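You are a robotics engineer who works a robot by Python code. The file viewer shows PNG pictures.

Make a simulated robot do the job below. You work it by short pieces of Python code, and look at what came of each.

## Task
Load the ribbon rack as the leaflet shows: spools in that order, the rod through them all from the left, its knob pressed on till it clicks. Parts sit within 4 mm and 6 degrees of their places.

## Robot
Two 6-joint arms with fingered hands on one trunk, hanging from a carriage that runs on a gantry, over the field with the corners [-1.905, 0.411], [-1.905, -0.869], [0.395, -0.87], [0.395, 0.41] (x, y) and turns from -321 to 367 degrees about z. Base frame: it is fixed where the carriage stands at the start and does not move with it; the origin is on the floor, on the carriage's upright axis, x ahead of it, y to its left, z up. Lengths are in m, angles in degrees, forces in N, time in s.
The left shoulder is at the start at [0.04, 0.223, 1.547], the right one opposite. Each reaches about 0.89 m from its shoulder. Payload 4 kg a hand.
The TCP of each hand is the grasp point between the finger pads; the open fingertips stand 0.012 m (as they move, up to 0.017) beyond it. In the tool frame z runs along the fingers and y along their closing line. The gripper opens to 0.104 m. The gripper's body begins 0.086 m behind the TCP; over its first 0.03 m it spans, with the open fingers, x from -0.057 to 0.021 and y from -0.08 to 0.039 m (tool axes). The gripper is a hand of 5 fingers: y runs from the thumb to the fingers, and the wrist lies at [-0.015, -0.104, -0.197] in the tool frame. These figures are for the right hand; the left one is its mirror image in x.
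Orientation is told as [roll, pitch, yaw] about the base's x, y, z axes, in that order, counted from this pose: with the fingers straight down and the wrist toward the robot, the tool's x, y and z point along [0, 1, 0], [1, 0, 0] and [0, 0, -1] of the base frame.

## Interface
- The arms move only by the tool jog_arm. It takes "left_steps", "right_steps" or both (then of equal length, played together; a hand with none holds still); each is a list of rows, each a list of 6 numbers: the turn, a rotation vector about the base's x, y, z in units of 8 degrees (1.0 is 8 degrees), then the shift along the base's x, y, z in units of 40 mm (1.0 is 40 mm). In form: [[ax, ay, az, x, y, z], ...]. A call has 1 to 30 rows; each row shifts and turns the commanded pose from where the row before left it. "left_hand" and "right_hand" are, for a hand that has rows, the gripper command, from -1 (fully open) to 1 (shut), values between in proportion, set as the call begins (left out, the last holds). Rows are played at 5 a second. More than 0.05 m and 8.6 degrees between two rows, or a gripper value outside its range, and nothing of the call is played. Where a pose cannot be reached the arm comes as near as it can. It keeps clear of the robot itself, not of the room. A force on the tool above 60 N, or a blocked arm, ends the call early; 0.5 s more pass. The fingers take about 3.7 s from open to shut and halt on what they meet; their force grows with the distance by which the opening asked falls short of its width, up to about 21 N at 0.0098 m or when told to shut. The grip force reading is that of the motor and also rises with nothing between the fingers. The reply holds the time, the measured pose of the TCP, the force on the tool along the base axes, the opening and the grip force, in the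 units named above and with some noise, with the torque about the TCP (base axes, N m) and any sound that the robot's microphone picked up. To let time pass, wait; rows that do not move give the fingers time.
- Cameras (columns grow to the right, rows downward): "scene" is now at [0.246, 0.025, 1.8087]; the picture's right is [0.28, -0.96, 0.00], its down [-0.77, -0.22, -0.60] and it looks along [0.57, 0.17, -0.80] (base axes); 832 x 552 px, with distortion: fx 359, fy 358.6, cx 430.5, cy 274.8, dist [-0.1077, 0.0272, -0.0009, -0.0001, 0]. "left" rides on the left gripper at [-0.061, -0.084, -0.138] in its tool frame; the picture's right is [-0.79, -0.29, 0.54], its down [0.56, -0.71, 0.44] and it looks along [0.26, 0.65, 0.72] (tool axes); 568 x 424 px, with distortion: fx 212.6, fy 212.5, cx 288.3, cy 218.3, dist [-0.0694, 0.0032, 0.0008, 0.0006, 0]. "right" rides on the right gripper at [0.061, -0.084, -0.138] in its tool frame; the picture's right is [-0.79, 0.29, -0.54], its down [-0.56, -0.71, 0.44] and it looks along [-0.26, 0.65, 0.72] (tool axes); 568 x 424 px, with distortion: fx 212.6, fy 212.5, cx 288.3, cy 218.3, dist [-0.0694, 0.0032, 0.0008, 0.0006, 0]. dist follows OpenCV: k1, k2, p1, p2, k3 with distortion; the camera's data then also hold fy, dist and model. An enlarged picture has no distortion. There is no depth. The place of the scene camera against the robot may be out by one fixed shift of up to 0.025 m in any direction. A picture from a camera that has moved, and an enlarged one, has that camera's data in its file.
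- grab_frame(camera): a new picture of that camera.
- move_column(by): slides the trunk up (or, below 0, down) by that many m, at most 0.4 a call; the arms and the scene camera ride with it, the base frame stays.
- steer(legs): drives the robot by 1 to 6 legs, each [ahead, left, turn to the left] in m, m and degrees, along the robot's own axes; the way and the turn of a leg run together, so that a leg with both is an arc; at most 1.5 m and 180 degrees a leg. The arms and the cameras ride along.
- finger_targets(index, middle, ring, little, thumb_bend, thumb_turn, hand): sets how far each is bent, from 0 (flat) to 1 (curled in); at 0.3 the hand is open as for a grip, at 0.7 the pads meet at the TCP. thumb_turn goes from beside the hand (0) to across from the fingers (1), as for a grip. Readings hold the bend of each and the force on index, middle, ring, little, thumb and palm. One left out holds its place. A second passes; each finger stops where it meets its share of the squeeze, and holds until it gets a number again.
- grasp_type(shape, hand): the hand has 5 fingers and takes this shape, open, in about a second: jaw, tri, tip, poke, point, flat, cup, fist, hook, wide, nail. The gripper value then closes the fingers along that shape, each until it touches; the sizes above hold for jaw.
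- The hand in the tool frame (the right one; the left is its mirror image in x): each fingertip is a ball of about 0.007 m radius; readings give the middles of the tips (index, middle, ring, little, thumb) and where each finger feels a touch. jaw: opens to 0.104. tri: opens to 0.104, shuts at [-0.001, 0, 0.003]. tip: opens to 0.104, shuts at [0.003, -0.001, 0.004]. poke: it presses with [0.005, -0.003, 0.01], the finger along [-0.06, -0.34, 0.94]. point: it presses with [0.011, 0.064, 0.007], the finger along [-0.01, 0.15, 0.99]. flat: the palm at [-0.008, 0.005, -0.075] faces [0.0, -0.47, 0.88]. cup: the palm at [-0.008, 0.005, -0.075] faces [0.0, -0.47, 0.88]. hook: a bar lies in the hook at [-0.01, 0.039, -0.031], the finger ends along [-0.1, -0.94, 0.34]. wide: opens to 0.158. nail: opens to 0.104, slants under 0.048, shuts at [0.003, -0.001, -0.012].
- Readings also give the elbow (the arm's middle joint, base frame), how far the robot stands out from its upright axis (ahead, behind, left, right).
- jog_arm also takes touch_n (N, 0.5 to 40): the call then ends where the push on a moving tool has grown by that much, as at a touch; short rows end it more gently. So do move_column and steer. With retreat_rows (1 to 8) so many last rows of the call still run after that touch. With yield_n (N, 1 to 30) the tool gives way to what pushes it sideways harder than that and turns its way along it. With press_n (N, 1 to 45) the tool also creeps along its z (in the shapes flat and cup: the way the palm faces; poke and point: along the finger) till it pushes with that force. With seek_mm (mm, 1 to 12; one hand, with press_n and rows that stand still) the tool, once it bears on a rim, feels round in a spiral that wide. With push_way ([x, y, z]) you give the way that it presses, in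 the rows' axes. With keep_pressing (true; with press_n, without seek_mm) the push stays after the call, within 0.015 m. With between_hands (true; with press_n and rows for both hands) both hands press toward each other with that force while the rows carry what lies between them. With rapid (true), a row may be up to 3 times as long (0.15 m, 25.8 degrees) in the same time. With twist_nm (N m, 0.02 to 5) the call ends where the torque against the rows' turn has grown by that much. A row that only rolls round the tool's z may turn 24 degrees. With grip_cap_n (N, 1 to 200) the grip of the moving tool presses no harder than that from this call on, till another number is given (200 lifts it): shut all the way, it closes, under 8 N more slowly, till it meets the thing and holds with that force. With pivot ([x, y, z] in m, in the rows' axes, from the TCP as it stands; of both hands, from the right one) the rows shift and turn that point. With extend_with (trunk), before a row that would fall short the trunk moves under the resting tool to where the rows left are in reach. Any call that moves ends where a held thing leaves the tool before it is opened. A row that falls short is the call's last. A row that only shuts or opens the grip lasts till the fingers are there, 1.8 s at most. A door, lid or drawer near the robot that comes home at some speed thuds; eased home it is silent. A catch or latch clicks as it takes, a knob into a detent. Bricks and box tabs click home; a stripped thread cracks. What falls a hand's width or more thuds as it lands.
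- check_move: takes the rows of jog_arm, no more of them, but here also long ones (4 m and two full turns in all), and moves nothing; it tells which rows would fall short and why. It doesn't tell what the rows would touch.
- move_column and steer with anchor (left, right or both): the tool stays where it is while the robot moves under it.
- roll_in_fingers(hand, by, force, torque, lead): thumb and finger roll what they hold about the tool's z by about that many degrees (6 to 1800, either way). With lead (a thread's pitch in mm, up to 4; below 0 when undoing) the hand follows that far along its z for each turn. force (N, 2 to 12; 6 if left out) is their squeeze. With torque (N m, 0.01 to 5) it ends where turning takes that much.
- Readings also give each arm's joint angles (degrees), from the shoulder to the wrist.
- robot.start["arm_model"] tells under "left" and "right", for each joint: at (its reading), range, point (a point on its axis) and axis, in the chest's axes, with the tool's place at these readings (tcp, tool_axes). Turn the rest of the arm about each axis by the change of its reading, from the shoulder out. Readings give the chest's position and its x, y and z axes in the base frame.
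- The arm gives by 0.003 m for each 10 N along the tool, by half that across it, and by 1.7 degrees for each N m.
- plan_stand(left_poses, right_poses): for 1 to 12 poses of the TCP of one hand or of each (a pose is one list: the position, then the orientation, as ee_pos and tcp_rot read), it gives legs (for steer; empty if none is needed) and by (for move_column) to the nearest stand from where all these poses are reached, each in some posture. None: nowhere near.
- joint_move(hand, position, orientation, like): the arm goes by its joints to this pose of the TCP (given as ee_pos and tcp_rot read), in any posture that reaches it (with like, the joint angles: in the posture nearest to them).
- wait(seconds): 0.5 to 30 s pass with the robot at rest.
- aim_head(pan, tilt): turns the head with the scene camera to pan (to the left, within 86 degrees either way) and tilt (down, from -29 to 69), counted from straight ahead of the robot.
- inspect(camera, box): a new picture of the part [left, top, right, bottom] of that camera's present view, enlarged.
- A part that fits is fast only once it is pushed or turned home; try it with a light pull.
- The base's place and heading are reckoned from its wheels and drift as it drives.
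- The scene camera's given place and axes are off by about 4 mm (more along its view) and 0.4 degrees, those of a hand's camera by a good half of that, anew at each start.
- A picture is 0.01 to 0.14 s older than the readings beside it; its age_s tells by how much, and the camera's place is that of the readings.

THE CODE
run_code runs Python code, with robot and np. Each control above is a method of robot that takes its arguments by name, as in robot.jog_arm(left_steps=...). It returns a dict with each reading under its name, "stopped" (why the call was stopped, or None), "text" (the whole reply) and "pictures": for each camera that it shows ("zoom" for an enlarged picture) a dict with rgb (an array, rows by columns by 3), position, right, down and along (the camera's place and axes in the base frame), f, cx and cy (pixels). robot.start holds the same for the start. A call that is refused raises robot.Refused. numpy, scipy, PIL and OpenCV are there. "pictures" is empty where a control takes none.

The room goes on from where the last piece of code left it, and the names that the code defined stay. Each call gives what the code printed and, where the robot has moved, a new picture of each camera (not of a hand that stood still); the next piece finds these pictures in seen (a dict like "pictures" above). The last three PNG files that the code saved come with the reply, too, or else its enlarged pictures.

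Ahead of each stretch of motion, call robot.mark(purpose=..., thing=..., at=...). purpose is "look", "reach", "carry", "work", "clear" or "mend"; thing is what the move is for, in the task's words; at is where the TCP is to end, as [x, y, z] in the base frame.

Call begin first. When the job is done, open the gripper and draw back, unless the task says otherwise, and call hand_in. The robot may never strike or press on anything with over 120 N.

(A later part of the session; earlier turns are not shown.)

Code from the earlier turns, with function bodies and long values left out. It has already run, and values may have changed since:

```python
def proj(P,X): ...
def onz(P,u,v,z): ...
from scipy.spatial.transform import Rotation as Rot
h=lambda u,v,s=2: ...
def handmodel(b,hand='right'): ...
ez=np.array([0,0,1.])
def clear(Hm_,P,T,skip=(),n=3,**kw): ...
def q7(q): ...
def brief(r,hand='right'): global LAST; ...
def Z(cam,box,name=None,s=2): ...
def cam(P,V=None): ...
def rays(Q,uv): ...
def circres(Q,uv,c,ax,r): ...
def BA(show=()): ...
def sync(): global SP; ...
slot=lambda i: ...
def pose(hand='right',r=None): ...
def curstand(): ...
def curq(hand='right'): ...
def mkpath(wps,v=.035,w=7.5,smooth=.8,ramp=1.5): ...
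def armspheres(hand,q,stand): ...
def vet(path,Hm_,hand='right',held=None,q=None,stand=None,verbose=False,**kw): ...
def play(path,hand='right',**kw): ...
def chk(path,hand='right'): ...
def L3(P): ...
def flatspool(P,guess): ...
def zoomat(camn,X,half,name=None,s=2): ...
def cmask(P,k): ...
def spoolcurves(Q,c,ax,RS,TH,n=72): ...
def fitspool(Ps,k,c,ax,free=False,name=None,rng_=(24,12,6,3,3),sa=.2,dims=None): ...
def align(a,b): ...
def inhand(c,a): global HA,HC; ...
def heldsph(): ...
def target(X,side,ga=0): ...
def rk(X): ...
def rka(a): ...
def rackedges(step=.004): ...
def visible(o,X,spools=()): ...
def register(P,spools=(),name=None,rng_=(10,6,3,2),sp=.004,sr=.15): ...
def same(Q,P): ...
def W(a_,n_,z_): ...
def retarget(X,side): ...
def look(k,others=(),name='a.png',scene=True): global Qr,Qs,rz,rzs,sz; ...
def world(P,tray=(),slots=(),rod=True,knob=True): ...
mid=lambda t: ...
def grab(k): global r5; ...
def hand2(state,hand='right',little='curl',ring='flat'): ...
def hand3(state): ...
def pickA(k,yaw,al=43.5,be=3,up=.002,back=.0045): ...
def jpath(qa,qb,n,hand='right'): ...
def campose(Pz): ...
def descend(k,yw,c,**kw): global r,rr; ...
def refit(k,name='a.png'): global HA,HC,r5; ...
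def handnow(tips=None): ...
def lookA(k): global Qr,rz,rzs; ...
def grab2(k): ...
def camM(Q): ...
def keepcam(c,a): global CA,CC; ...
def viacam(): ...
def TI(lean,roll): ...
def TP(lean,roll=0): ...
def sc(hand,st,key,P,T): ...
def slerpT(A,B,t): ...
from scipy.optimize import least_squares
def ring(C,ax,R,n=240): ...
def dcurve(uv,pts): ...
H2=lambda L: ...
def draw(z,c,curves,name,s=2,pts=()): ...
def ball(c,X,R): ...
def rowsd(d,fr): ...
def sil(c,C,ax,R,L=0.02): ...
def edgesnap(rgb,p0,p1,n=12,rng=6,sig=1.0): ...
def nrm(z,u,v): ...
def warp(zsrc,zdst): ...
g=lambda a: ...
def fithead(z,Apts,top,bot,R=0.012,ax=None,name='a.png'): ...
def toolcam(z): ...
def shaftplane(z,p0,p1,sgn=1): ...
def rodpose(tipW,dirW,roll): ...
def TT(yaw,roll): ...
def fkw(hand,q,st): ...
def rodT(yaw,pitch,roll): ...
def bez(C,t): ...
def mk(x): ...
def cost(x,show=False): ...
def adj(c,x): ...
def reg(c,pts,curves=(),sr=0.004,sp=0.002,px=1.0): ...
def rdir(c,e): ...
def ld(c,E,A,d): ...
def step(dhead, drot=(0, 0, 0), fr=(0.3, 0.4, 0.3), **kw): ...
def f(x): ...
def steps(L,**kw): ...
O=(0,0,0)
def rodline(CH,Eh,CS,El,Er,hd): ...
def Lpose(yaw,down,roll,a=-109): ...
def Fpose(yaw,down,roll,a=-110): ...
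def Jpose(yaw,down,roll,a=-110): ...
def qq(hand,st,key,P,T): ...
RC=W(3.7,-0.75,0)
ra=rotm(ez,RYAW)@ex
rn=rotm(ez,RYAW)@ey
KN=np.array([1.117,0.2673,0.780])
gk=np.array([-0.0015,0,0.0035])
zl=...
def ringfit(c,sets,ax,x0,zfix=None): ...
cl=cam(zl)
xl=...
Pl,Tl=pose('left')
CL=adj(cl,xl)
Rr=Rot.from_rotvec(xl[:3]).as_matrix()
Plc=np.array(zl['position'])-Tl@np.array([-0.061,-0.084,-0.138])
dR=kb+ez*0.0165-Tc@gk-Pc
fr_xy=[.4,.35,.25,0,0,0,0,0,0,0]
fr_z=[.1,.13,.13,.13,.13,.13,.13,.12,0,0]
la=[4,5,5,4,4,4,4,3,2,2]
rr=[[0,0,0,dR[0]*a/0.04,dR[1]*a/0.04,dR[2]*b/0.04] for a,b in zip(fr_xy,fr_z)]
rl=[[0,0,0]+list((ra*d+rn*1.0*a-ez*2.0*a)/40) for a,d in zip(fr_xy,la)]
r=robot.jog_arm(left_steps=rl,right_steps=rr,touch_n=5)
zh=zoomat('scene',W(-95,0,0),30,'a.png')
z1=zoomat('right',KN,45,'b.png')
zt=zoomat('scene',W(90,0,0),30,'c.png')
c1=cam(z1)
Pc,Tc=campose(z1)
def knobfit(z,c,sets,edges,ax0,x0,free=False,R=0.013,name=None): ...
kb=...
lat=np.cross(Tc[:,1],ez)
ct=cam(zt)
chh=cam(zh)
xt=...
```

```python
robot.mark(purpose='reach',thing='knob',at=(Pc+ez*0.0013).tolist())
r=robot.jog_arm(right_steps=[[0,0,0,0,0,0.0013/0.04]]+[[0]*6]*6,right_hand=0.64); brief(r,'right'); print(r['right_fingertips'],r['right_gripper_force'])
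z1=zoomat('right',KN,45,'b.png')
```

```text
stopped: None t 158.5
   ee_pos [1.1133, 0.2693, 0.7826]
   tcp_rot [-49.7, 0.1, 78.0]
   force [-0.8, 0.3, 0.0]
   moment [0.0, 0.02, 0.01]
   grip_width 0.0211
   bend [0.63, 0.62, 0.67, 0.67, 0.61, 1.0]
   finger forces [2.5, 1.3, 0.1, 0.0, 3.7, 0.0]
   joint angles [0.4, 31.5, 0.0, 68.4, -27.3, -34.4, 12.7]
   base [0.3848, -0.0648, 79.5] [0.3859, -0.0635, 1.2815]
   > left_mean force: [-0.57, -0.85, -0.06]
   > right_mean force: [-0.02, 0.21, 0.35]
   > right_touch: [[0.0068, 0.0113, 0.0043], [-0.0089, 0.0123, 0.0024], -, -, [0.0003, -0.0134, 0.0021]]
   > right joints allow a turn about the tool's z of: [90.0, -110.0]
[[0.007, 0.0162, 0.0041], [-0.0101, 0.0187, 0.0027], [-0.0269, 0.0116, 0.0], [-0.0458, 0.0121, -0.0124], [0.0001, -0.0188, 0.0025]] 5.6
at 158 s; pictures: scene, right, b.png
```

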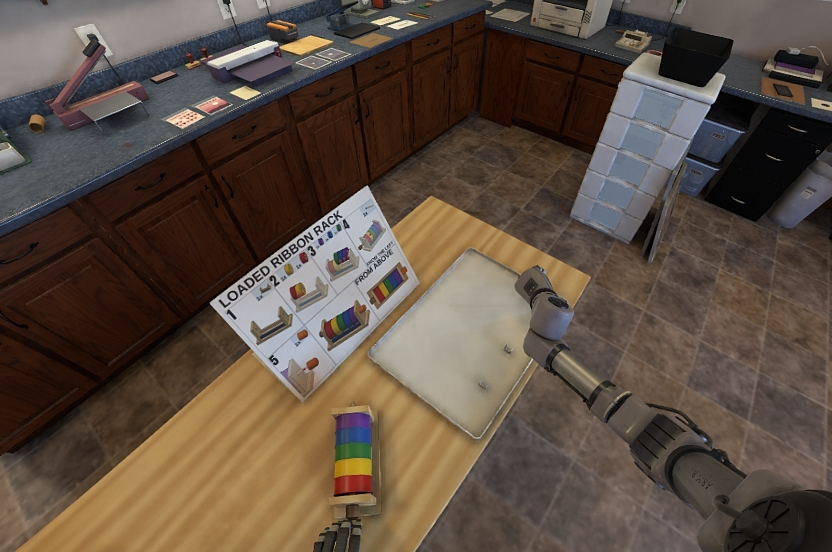

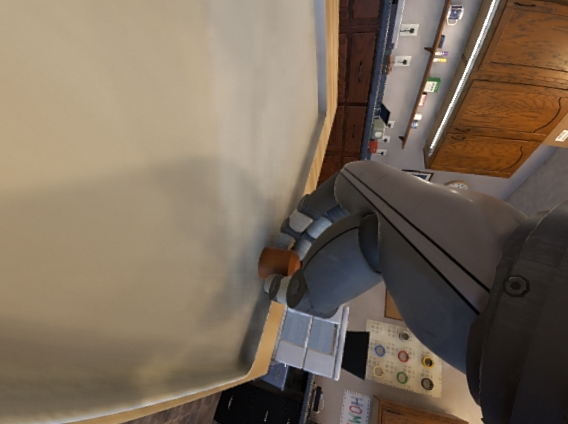

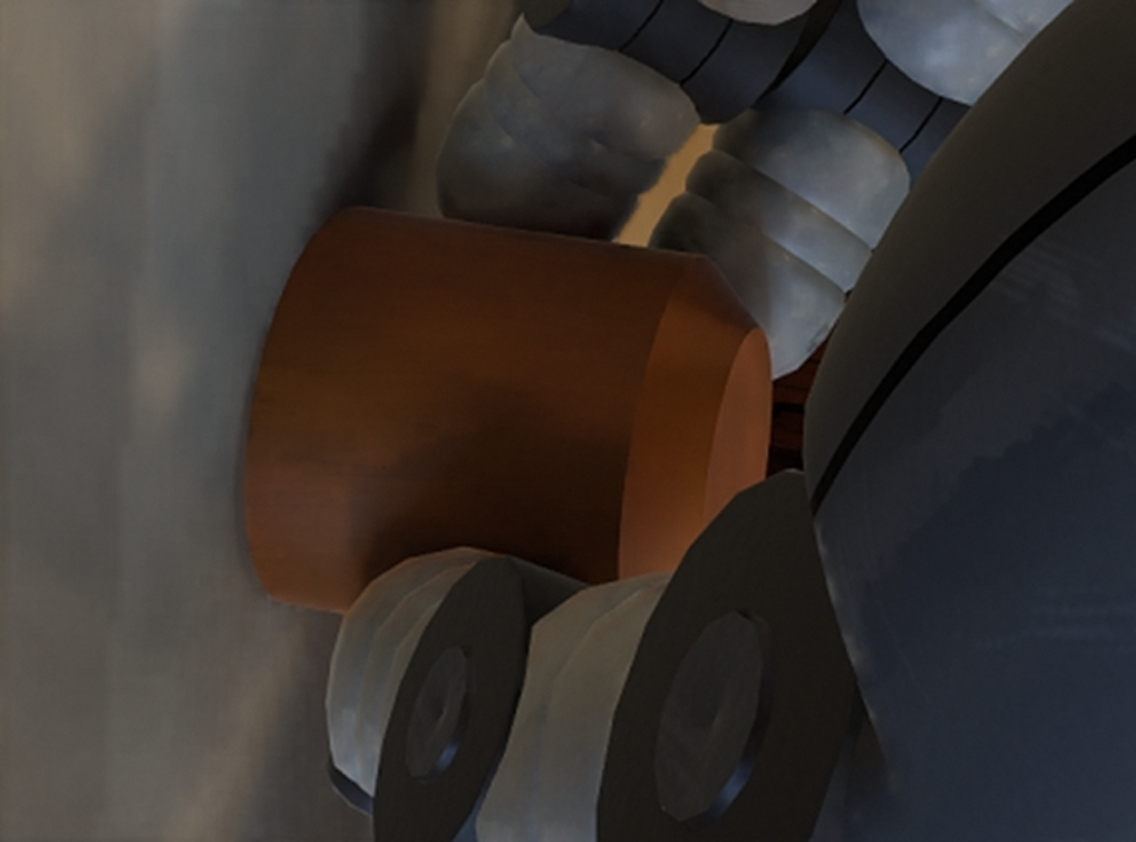

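```python
robot.mark(purpose='carry',thing='knob',at=W(135,0,0).tolist())
r=robot.jog_arm(right_steps=[[0]*6]*2+[[0,0,0,-a/40,0,b/40] for a,b in ((0,4),(1,8),(4,10),(6,8))],right_hand=0.73); brief(r,'right'); print(r['right_fingertips'],r['right_gripper_force'])
z1=zoomat('right',pose('right')[0],45,'b.png')
```

```text
stopped: None t 160.2
   ee_pos [1.1014, 0.2693, 0.8132]
   tcp_rot [-49.7, 0.1, 78.0]
   force [-0.3, 0.3, -1.2]
   moment [0.01, -0.03, -0.03]
   grip_width 0.0201
   bend [0.63, 0.62, 0.68, 0.67, 0.62, 1.0]
   finger forces [8.0, 3.7, 0.1, 0.0, 11.9, 0.0]
   joint angles [-2.2, 33.2, 0.0, 77.6, -22.4, -41.1, 9.1]
   base [0.3848, -0.0648, 79.5] [0.3859, -0.0635, 1.2815]
   > right_touch: [[0.006, 0.0111, 0.0044], [-0.0088, 0.013, 0.0018], -, -, [0.0004, -0.0121, 0.0022]]
   > right joints allow a turn about the tool's z of: [120.0, -130.0]
[[0.007, 0.0162, 0.0041], [-0.0101, 0.0187, 0.0027], [-0.0263, 0.0116, 0.0002], [-0.0458, 0.0121, -0.0124], [-0.0008, -0.0172, 0.0016]] 13.6
at 160 s; pictures: scene, right, b.png
```

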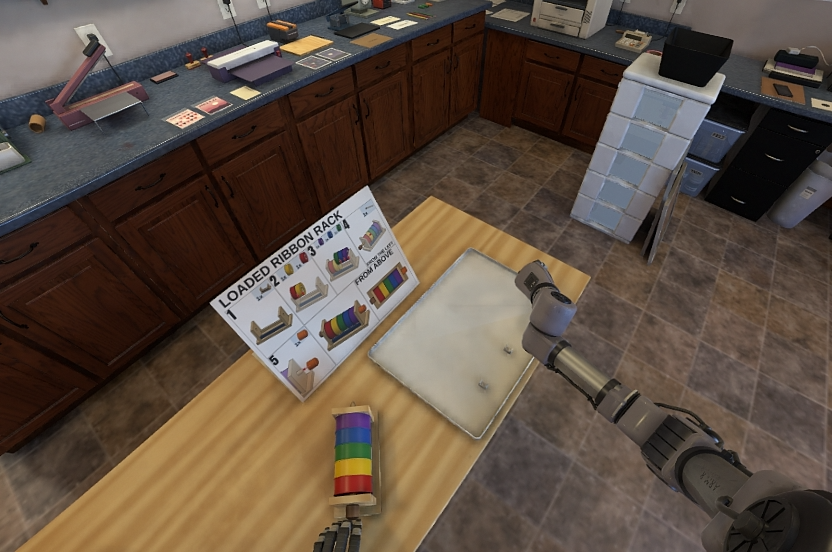

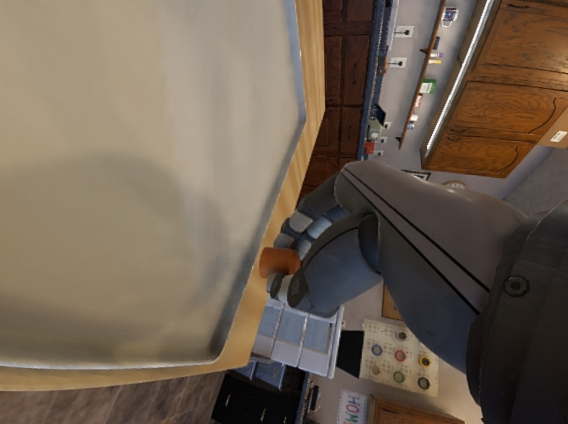

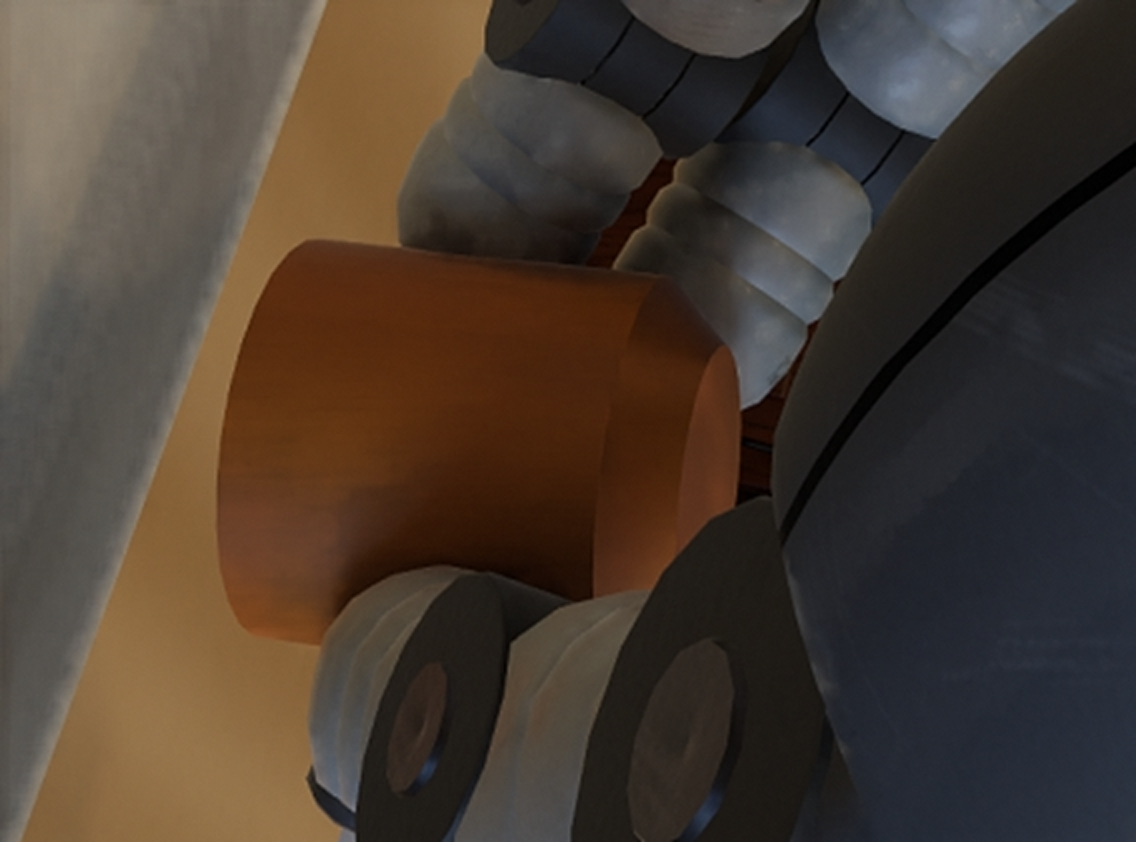

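```python
ct_=toolcam(z1); Pc,Tc=campose(z1)
kt,kat=knobfit(z1,ct_,[(0,0.013,[(305,240),(278,268),(250,325),(228,410),(218,500),(222,570),(236,618),(250,634)]),(0.024,0.013,[(660,275),(638,305),(615,380),(601,460),(594,540),(596,592)]),(0.028,0.009,[(722,345),(703,378),(686,445),(678,530),(738,385),(741,440),(737,505)])],[((330,242),(600,268)),((260,637),(315,645))],Tc.T@ez,Tc.T@np.array([0.003,0,-0.018]),free=True,name='a.png')
print(np.round(kt*1000,1),kat,'world axis',Tc@kat,np.degrees(np.arccos((Tc@kat)[2])))
def knobpose(a,roll=8):
    T=TI(-40,roll); T=align(T@kat,ra)@T; return W(a,0,-0.7)-T@kt,T
st=curstand(); P0,T0=pose('right'); q0=curq('right')
for ro in (0,8,16): print(ro,[qq('right',st,'kq',*knobpose(a,ro)) for a in (125,115,85)],clear(handnow(),*knobpose(84.5,ro),rod=False,knob=False))
Pk,Tk=knobpose(118,8)
wps=[(P0,T0),(np.array([0.93,0.33,0.845]),slerpT(T0,Tk,0.42)),(np.array([0.73,0.43,0.845]),slerpT(T0,Tk,0.85)),(Pk+ra*0.02-rn*0.012+ez*0.004,Tk),(Pk,Tk)]
path=mkpath(wps,v=0.033,w=7)
vet(path,handnow(),'right',rod=False,knob=False); chk(path,'right')
print([rk(P+T@kt).tolist() for P,T in path[-6:]])
```

```text
res [ 0.3  0.   0.1  0.2  0.1  0.4  0.7  0.6  0.4  0.5  0.2  0.1  0.1  0.5  0.3  0.5  0.2  0.5  0.2  0.2  0.5  0.3  0.4  0.5  0.5  0.5  0.   0.1  0.2  0.5  0.5
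  0.1  0.   0.   0.   0.   0.   0.  -0. ]
[10.6 -1.9 13.8] [-0.7251  0.0636 -0.6857] world axis [-0.0392  0.0751  0.9964] 4.85987951915342
0 [[45, 4, 41, 57, -93, -39], [41, 4, 48, 57, -94, -37], [34, 2, 61, 57, -96, -31]] [(-1.9, 'upR', 't2'), (9.9, 'in_purple', 't2'), (25.6, 'leaflet', 'l2')]
8 [[43, 6, 41, 65, -92, -45], [40, 6, 48, 65, -93, -42], [32, 4, 61, 65, -94, -36]] [(-1.9, 'upR', 't2'), (9.9, 'in_purple', 't2'), (29.7, 'leaflet', 'l2')]
16 [[44, 8, 37, 73, -91, -53], [40, 8, 45, 73, -91, -50], [31, 6, 59, 73, -92, -43]] [(-1.9, 'upR', 't2'), (9.9, 'in_purple', 't2'), (31.6, 'rails', 't2')]
rows 19 hand [(8.3, 'leaflet', 'l2', 18), (9.3, 'leaflet', 'l2', 19), (12.4, 'leaflet', 'l2', 17)] arm (77.6, 'rimR', 'arm', 0)
 q end [ 41.   6.  46.  65. -92. -43.] min margin 21 max q6 -41 max dq 11 ik err 0.2
every row is in reach
[[192.6, -108.3, 15.8], [178.1, -80.2, 13.7], [162.1, -53.0, 9.5], [146.1, -25.9, 5.4], [126.9, -5.6, 1.1], [118.0, -0.0, -0.7]]
at 160 s; pictures: scene, a.png
```

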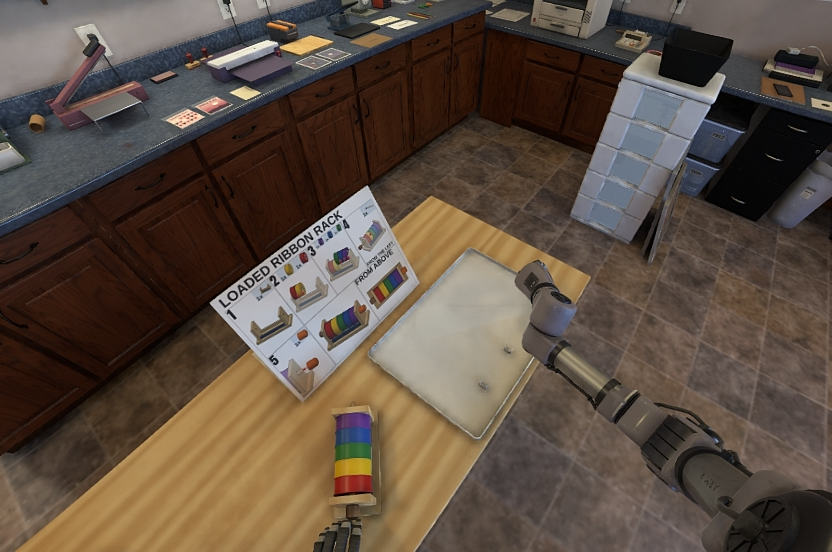

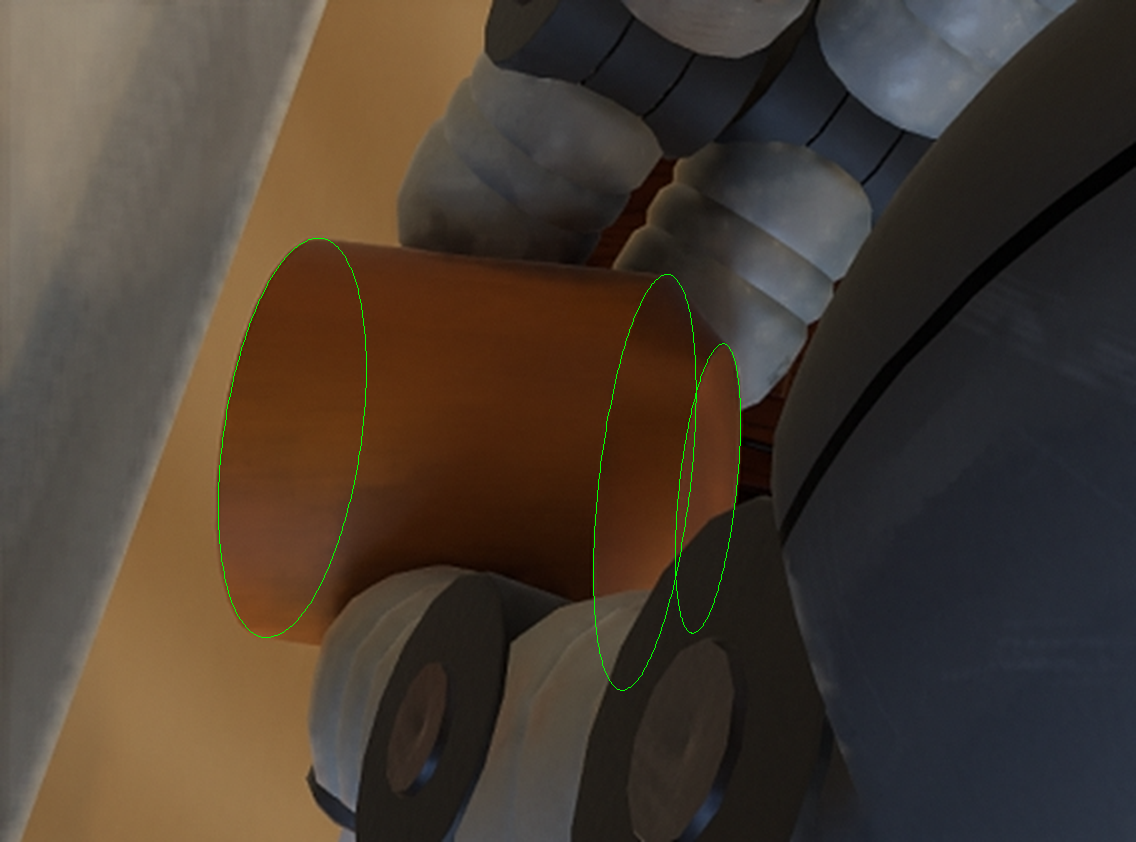

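```python
Hk=handmodel([.63,.62,.68,.67,.62],'right')
vet(path,Hk,'right',rod=False,knob=False); print(clear(Hk,*knobpose(85.3,8),rod=False,knob=False))
assert min(clear(Hk,P,T,rod=False,knob=False,n=1)[0][0] for P,T in path)>12
robot.mark(purpose='carry',thing='knob',at=Pk.tolist())
r=play(path,'right'); print(LAST['right_fingertips'])
z1=zoomat('right',W(105,0,0),75,'a.png')
zt=zoomat('scene',W(105,0,0),30,'b.png')
```

```text
rows 19 hand [(25.3, 'rimN', 'l2', 17), (25.7, 'table', 'l2', 19), (26.6, 'trayfloor', 'i2', 0)] arm (77.6, 'rimR', 'arm', 0)
 q end [ 41.   6.  46.  65. -92. -43.] min margin 21 max q6 -41 max dq 11 ik err 0.2
[(-2.8, 'upR', 'i2'), (9.0, 'in_purple', 'i2'), (25.7, 'table', 'l2')]
stopped: None t 164.5
   ee_pos [0.6106, 0.4508, 0.8256]
   tcp_rot [43.5, -8.0, 130.3]
   force [0.0, -0.8, -0.2]
   moment [-0.01, -0.02, 0.01]
   grip_width 0.019
   bend [0.63, 0.63, 0.68, 0.67, 0.62, 1.0]
   finger forces [6.6, 3.3, 0.0, 0.0, 10.2, 0.1]
   joint angles [39.8, 6.1, 0.0, 47.8, 65.3, -92.6, -42.4]
   base [0.3849, -0.0648, 79.5] [0.386, -0.0634, 1.2815]
   > left_touch: [-, [0.0079, 0.0028, 0.0061], -, -, -]
   > right_touch: [[0.0072, 0.0118, 0.0042], [-0.0085, 0.0118, 0.0023], -, -, [0.0, -0.0128, 0.0023]]
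   > right joints allow a turn about the tool's z of: [140.0, -10.0]
[[0.007, 0.0162, 0.0041], [-0.0102, 0.0171, 0.0032], [-0.0263, 0.0116, 0.0002], [-0.0458, 0.0121, -0.0124], [-0.0007, -0.0177, 0.0027]]
at 164 s; pictures: scene, right, a.png, b.png
```

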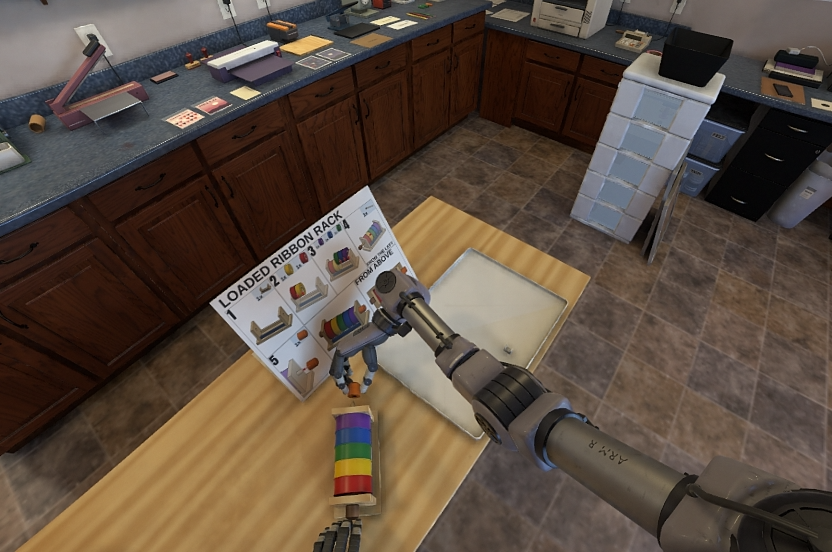

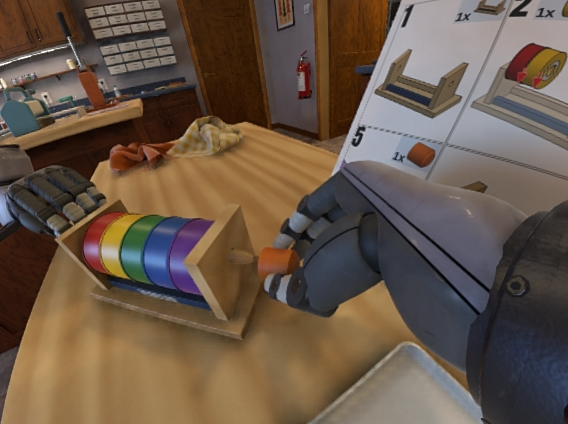

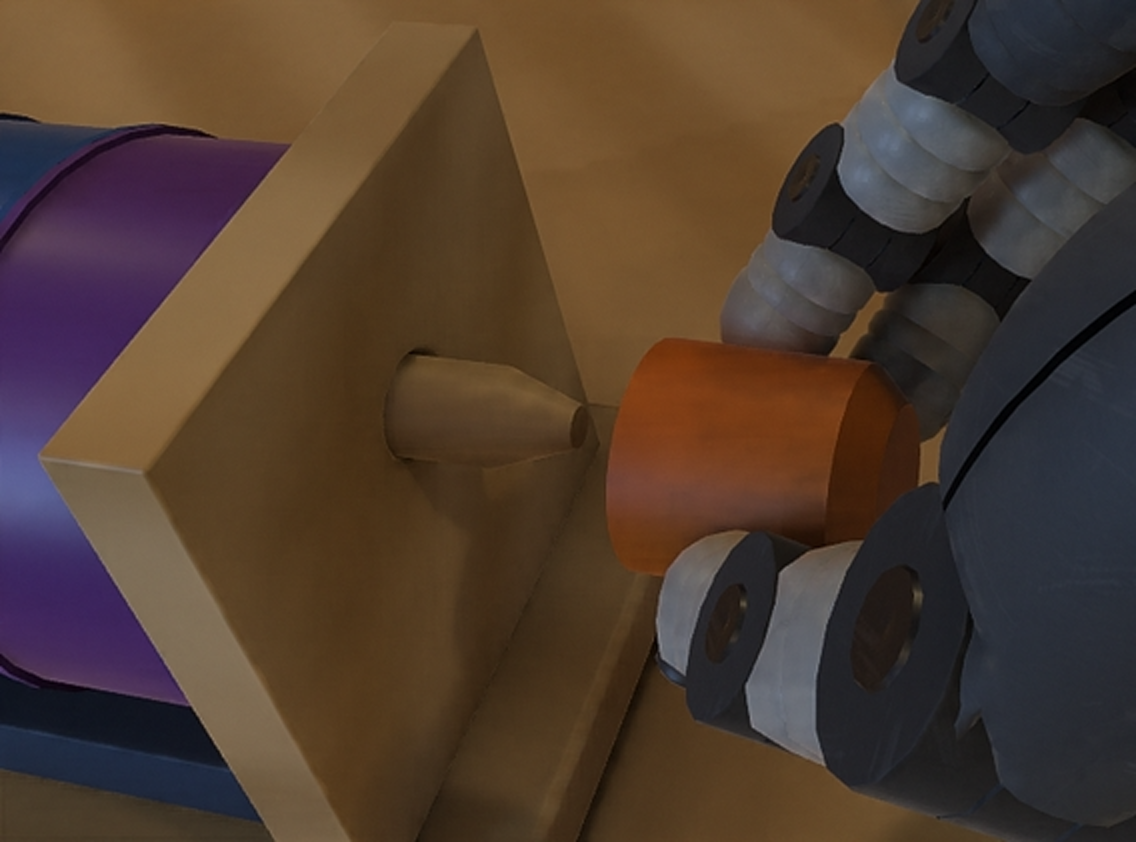

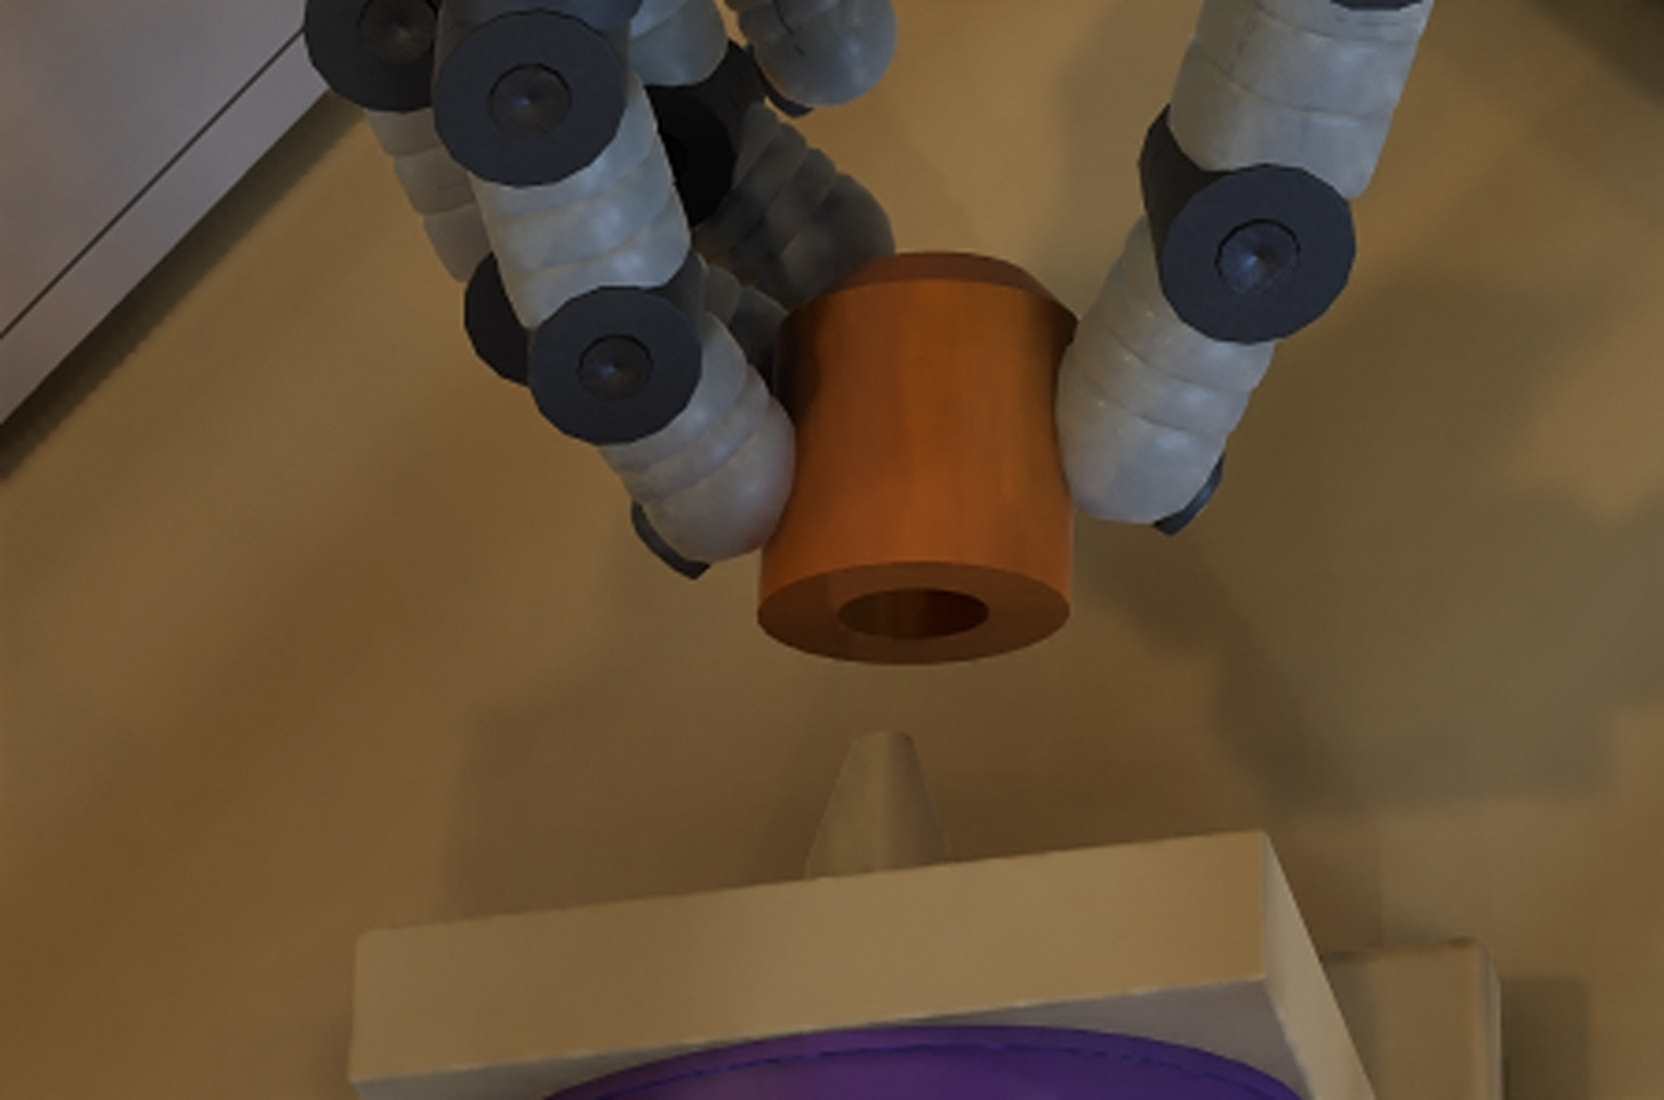

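```python
ch=cam(z1); ct=cam(zt)
xh=reg(ch,[(W(84.3,35.8,29.2),(476,27)),(W(72.7,35.8,29.2),(391,22)),(W(84.3,-35.8,29.2),(144,472)),(W(72.7,-35.8,29.2),(39,459)),(W(84.3,35.8,-48.2),(599,446))],[(np.array([W(84.3,35.8,-48.2),W(84.3,-35.8,-48.2)]),[(414,840)]),(np.array([W(84.3,-35.8,29.2),W(84.3,-35.8,-48.2)]),[(349,840)])])
xt=reg(ct,[(W(84.3,35.8,29.2),(359,932)),(W(84.3,-35.8,29.2),(1265,830)),(W(72.7,35.8,29.2),(349,1084)),(W(72.7,-35.8,29.2),(1264,978))])
CH,CT=adj(ch,xh),adj(ct,xt)
s=least_squares(lambda x:np.r_[proj(CH,W(*x))[0]-h(578,426,2),proj(CT,W(*x))[0]-h(882,742,2)],[105,0,0]); tipk=s.x; print('tip',np.round(s.x,2),np.round(s.fun,1))
def knob2(obs,x0=(115,0,0,0,0)):
    def f(x):
        ax=ra+rn*np.radians(x[3])+ez*np.radians(x[4]); ax/=np.linalg.norm(ax); C=W(*x[:3]); out=[]
        for c,t,R,p in obs:
            if t is None:
                ss=sil(c,C,ax,R,0.024); out.append(np.minimum(dcurve(proj(c,ss[0]),H2(p)),dcurve(proj(c,ss[1]),H2(p))))
            else: out.append(dcurve(proj(c,ring(C+ax*t,ax,R)),H2(p)))
        return np.concatenate(out)
    s=least_squares(f,x0); print('knob mouth a,n,z, yaw, pitch',np.round(s.x,2),'max res',np.round(s.fun.max(),1)); return s.x
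kx=knob2([(CT,0,0.013,[(758,616),(780,584),(840,566),(920,561),(1000,569),(1055,590),(1070,610),(1045,641),(980,659),(910,664),(830,657),(775,637)]),(CT,0.024,0.013,[(800,306),(850,287),(930,279),(1010,287),(1060,305),(1078,322)]),
 (CH,0,0.013,[(665,338),(645,358),(625,395),(611,445),(607,500),(613,545),(628,571)]),(CH,0.024,0.013,[(872,363),(855,388),(838,440),(829,495),(827,540)]),(CH,None,0.013,[(700,341),(830,356),(640,573),(660,576)]),(CT,None,0.013,[(762,560),(1073,530),(1071,590)])])
```

```text
reg [ 1.5 -1.2 -2.  -0.8  0.5 -0.7] [-0.1  0.3  0.8  0.7  0.2  0.4 -1.2 -0.7 -0.2 -0.3  0.1  0.8]
reg [ 0.2  0.1 -0.3  0.1  0.3 -0.7] [-0.2  0.5 -0.5  0.3  0.4 -0.7  0.3 -0.1]
tip [105.57   0.07  -0.76] [ 0. -0.  0.  0.]
knob mouth a,n,z, yaw, pitch [116.28  -2.32  -0.82  -2.58   0.87] max res 1.0
at 164 s; pictures: none, as the robot has not moved
```

```python
P0,T0=pose('right'); piv=(T0@kt).tolist()
robot.mark(purpose='work',thing='knob',at=(P0-ra*0.031+rn*0.0024).tolist())
L=[((-3,1.2,0),(0,0.45,1.3)),((-4,1.2,0),(0,0.45,1.3)),((-4,0,0),O),((-4,0,0),O),((-3,0,0),O),((-3,0,0),O),((-3,0,0),O),((-2,0,0),O),((-2,0,0),O),((-2,0,0),O)]
r=steps(L,touch_n=6,pivot=piv); brief(r,'left'); print(r['text'][-400:])
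z1=zoomat('right',W(98,0,0),75,'a.png')
zt=zoomat('scene',W(100,0,0),30,'b.png')
zh=zoomat('scene',W(-95,0,0),30,'c.png')
```

```text
stopped: None t 166.8
   ee_pos [0.5876, 0.4337, 0.825]
   tcp_rot [44.5, -8.1, 132.5]
   force [1.6, 0.6, 0.1]
   moment [-0.01, -0.01, 0.01]
   grip_width 0.0193
   bend [0.64, 0.63, 0.68, 0.67, 0.62, 1.0]
   finger forces [6.6, 2.8, 0.0, 0.0, 10.3, 0.1]
   joint angles [35.6, 4.3, 0.0, 54.9, 64.9, -94.9, -39.7]
   base [0.3849, -0.0648, 79.5] [0.3861, -0.0634, 1.2815]
   > right_touch: [[0.0074, 0.011, 0.0044], [-0.0094, 0.0117, 0.0019], -, -, [0.0006, -0.0133, 0.0027]]
   > right joints allow a turn about the tool's z of: [150.0, -10.0]
F a,n,z [ 1.6 -0.7  0.1] head [104.   -0.9  -2.6]
stopped: None t 166.8
   ee_pos [0.4286, 0.2735, 0.8196]
   tcp_rot [0.2, -58.2, 38.4]
   force [0.0, -1.6, -0.4]
   moment [-0.01, -0.01, 0.01]
   grip_width 0.0
   bend [0.71, 0.71, 0.71, 0.71, 0.7, 1.0]
   finger forces [0.0, 0.0, 0.0, 0.0, 0.0, 0.0]
   joint angles [-31.0, -6.1, 0.0, 112.0, 101.2, -45.5, -108.1]
   base [0.3849, -0.0648, 79.5] [0.3861, -0.0634, 1.2815]
   > right_touch: [[0.0074, 0.011, 0.0044], [-0.0094, 0.0117, 0.0019], -, -, [0.0006, -0.0133, 0.0027]]
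   > right joints allow a turn about the tool's z of: [150.0, -10.0]
94.9, -39.7]
right_elbow: [0.677, 0.1507, 1.0199]
right joints allow a turn about the tool's z of: [150.0, -10.0]
trunk travel left (down, up): [-0.454, 0.346]
robot x, y, heading: [0.3849, -0.0648, 79.5]
stands out: [0.623, 0.172, 0.284, 0.342]
chest position: [0.3861, -0.0634, 1.2815]
chest axes: [[0.1838, 0.983, 0.0], [-0.983, 0.1838, -0.0002], [-0.0002, 0.0, 1.0]]
head pan, tilt: [-42.0, 52.1]
at 167 s; pictures: scene, right, a.png, b.png, c.png
```

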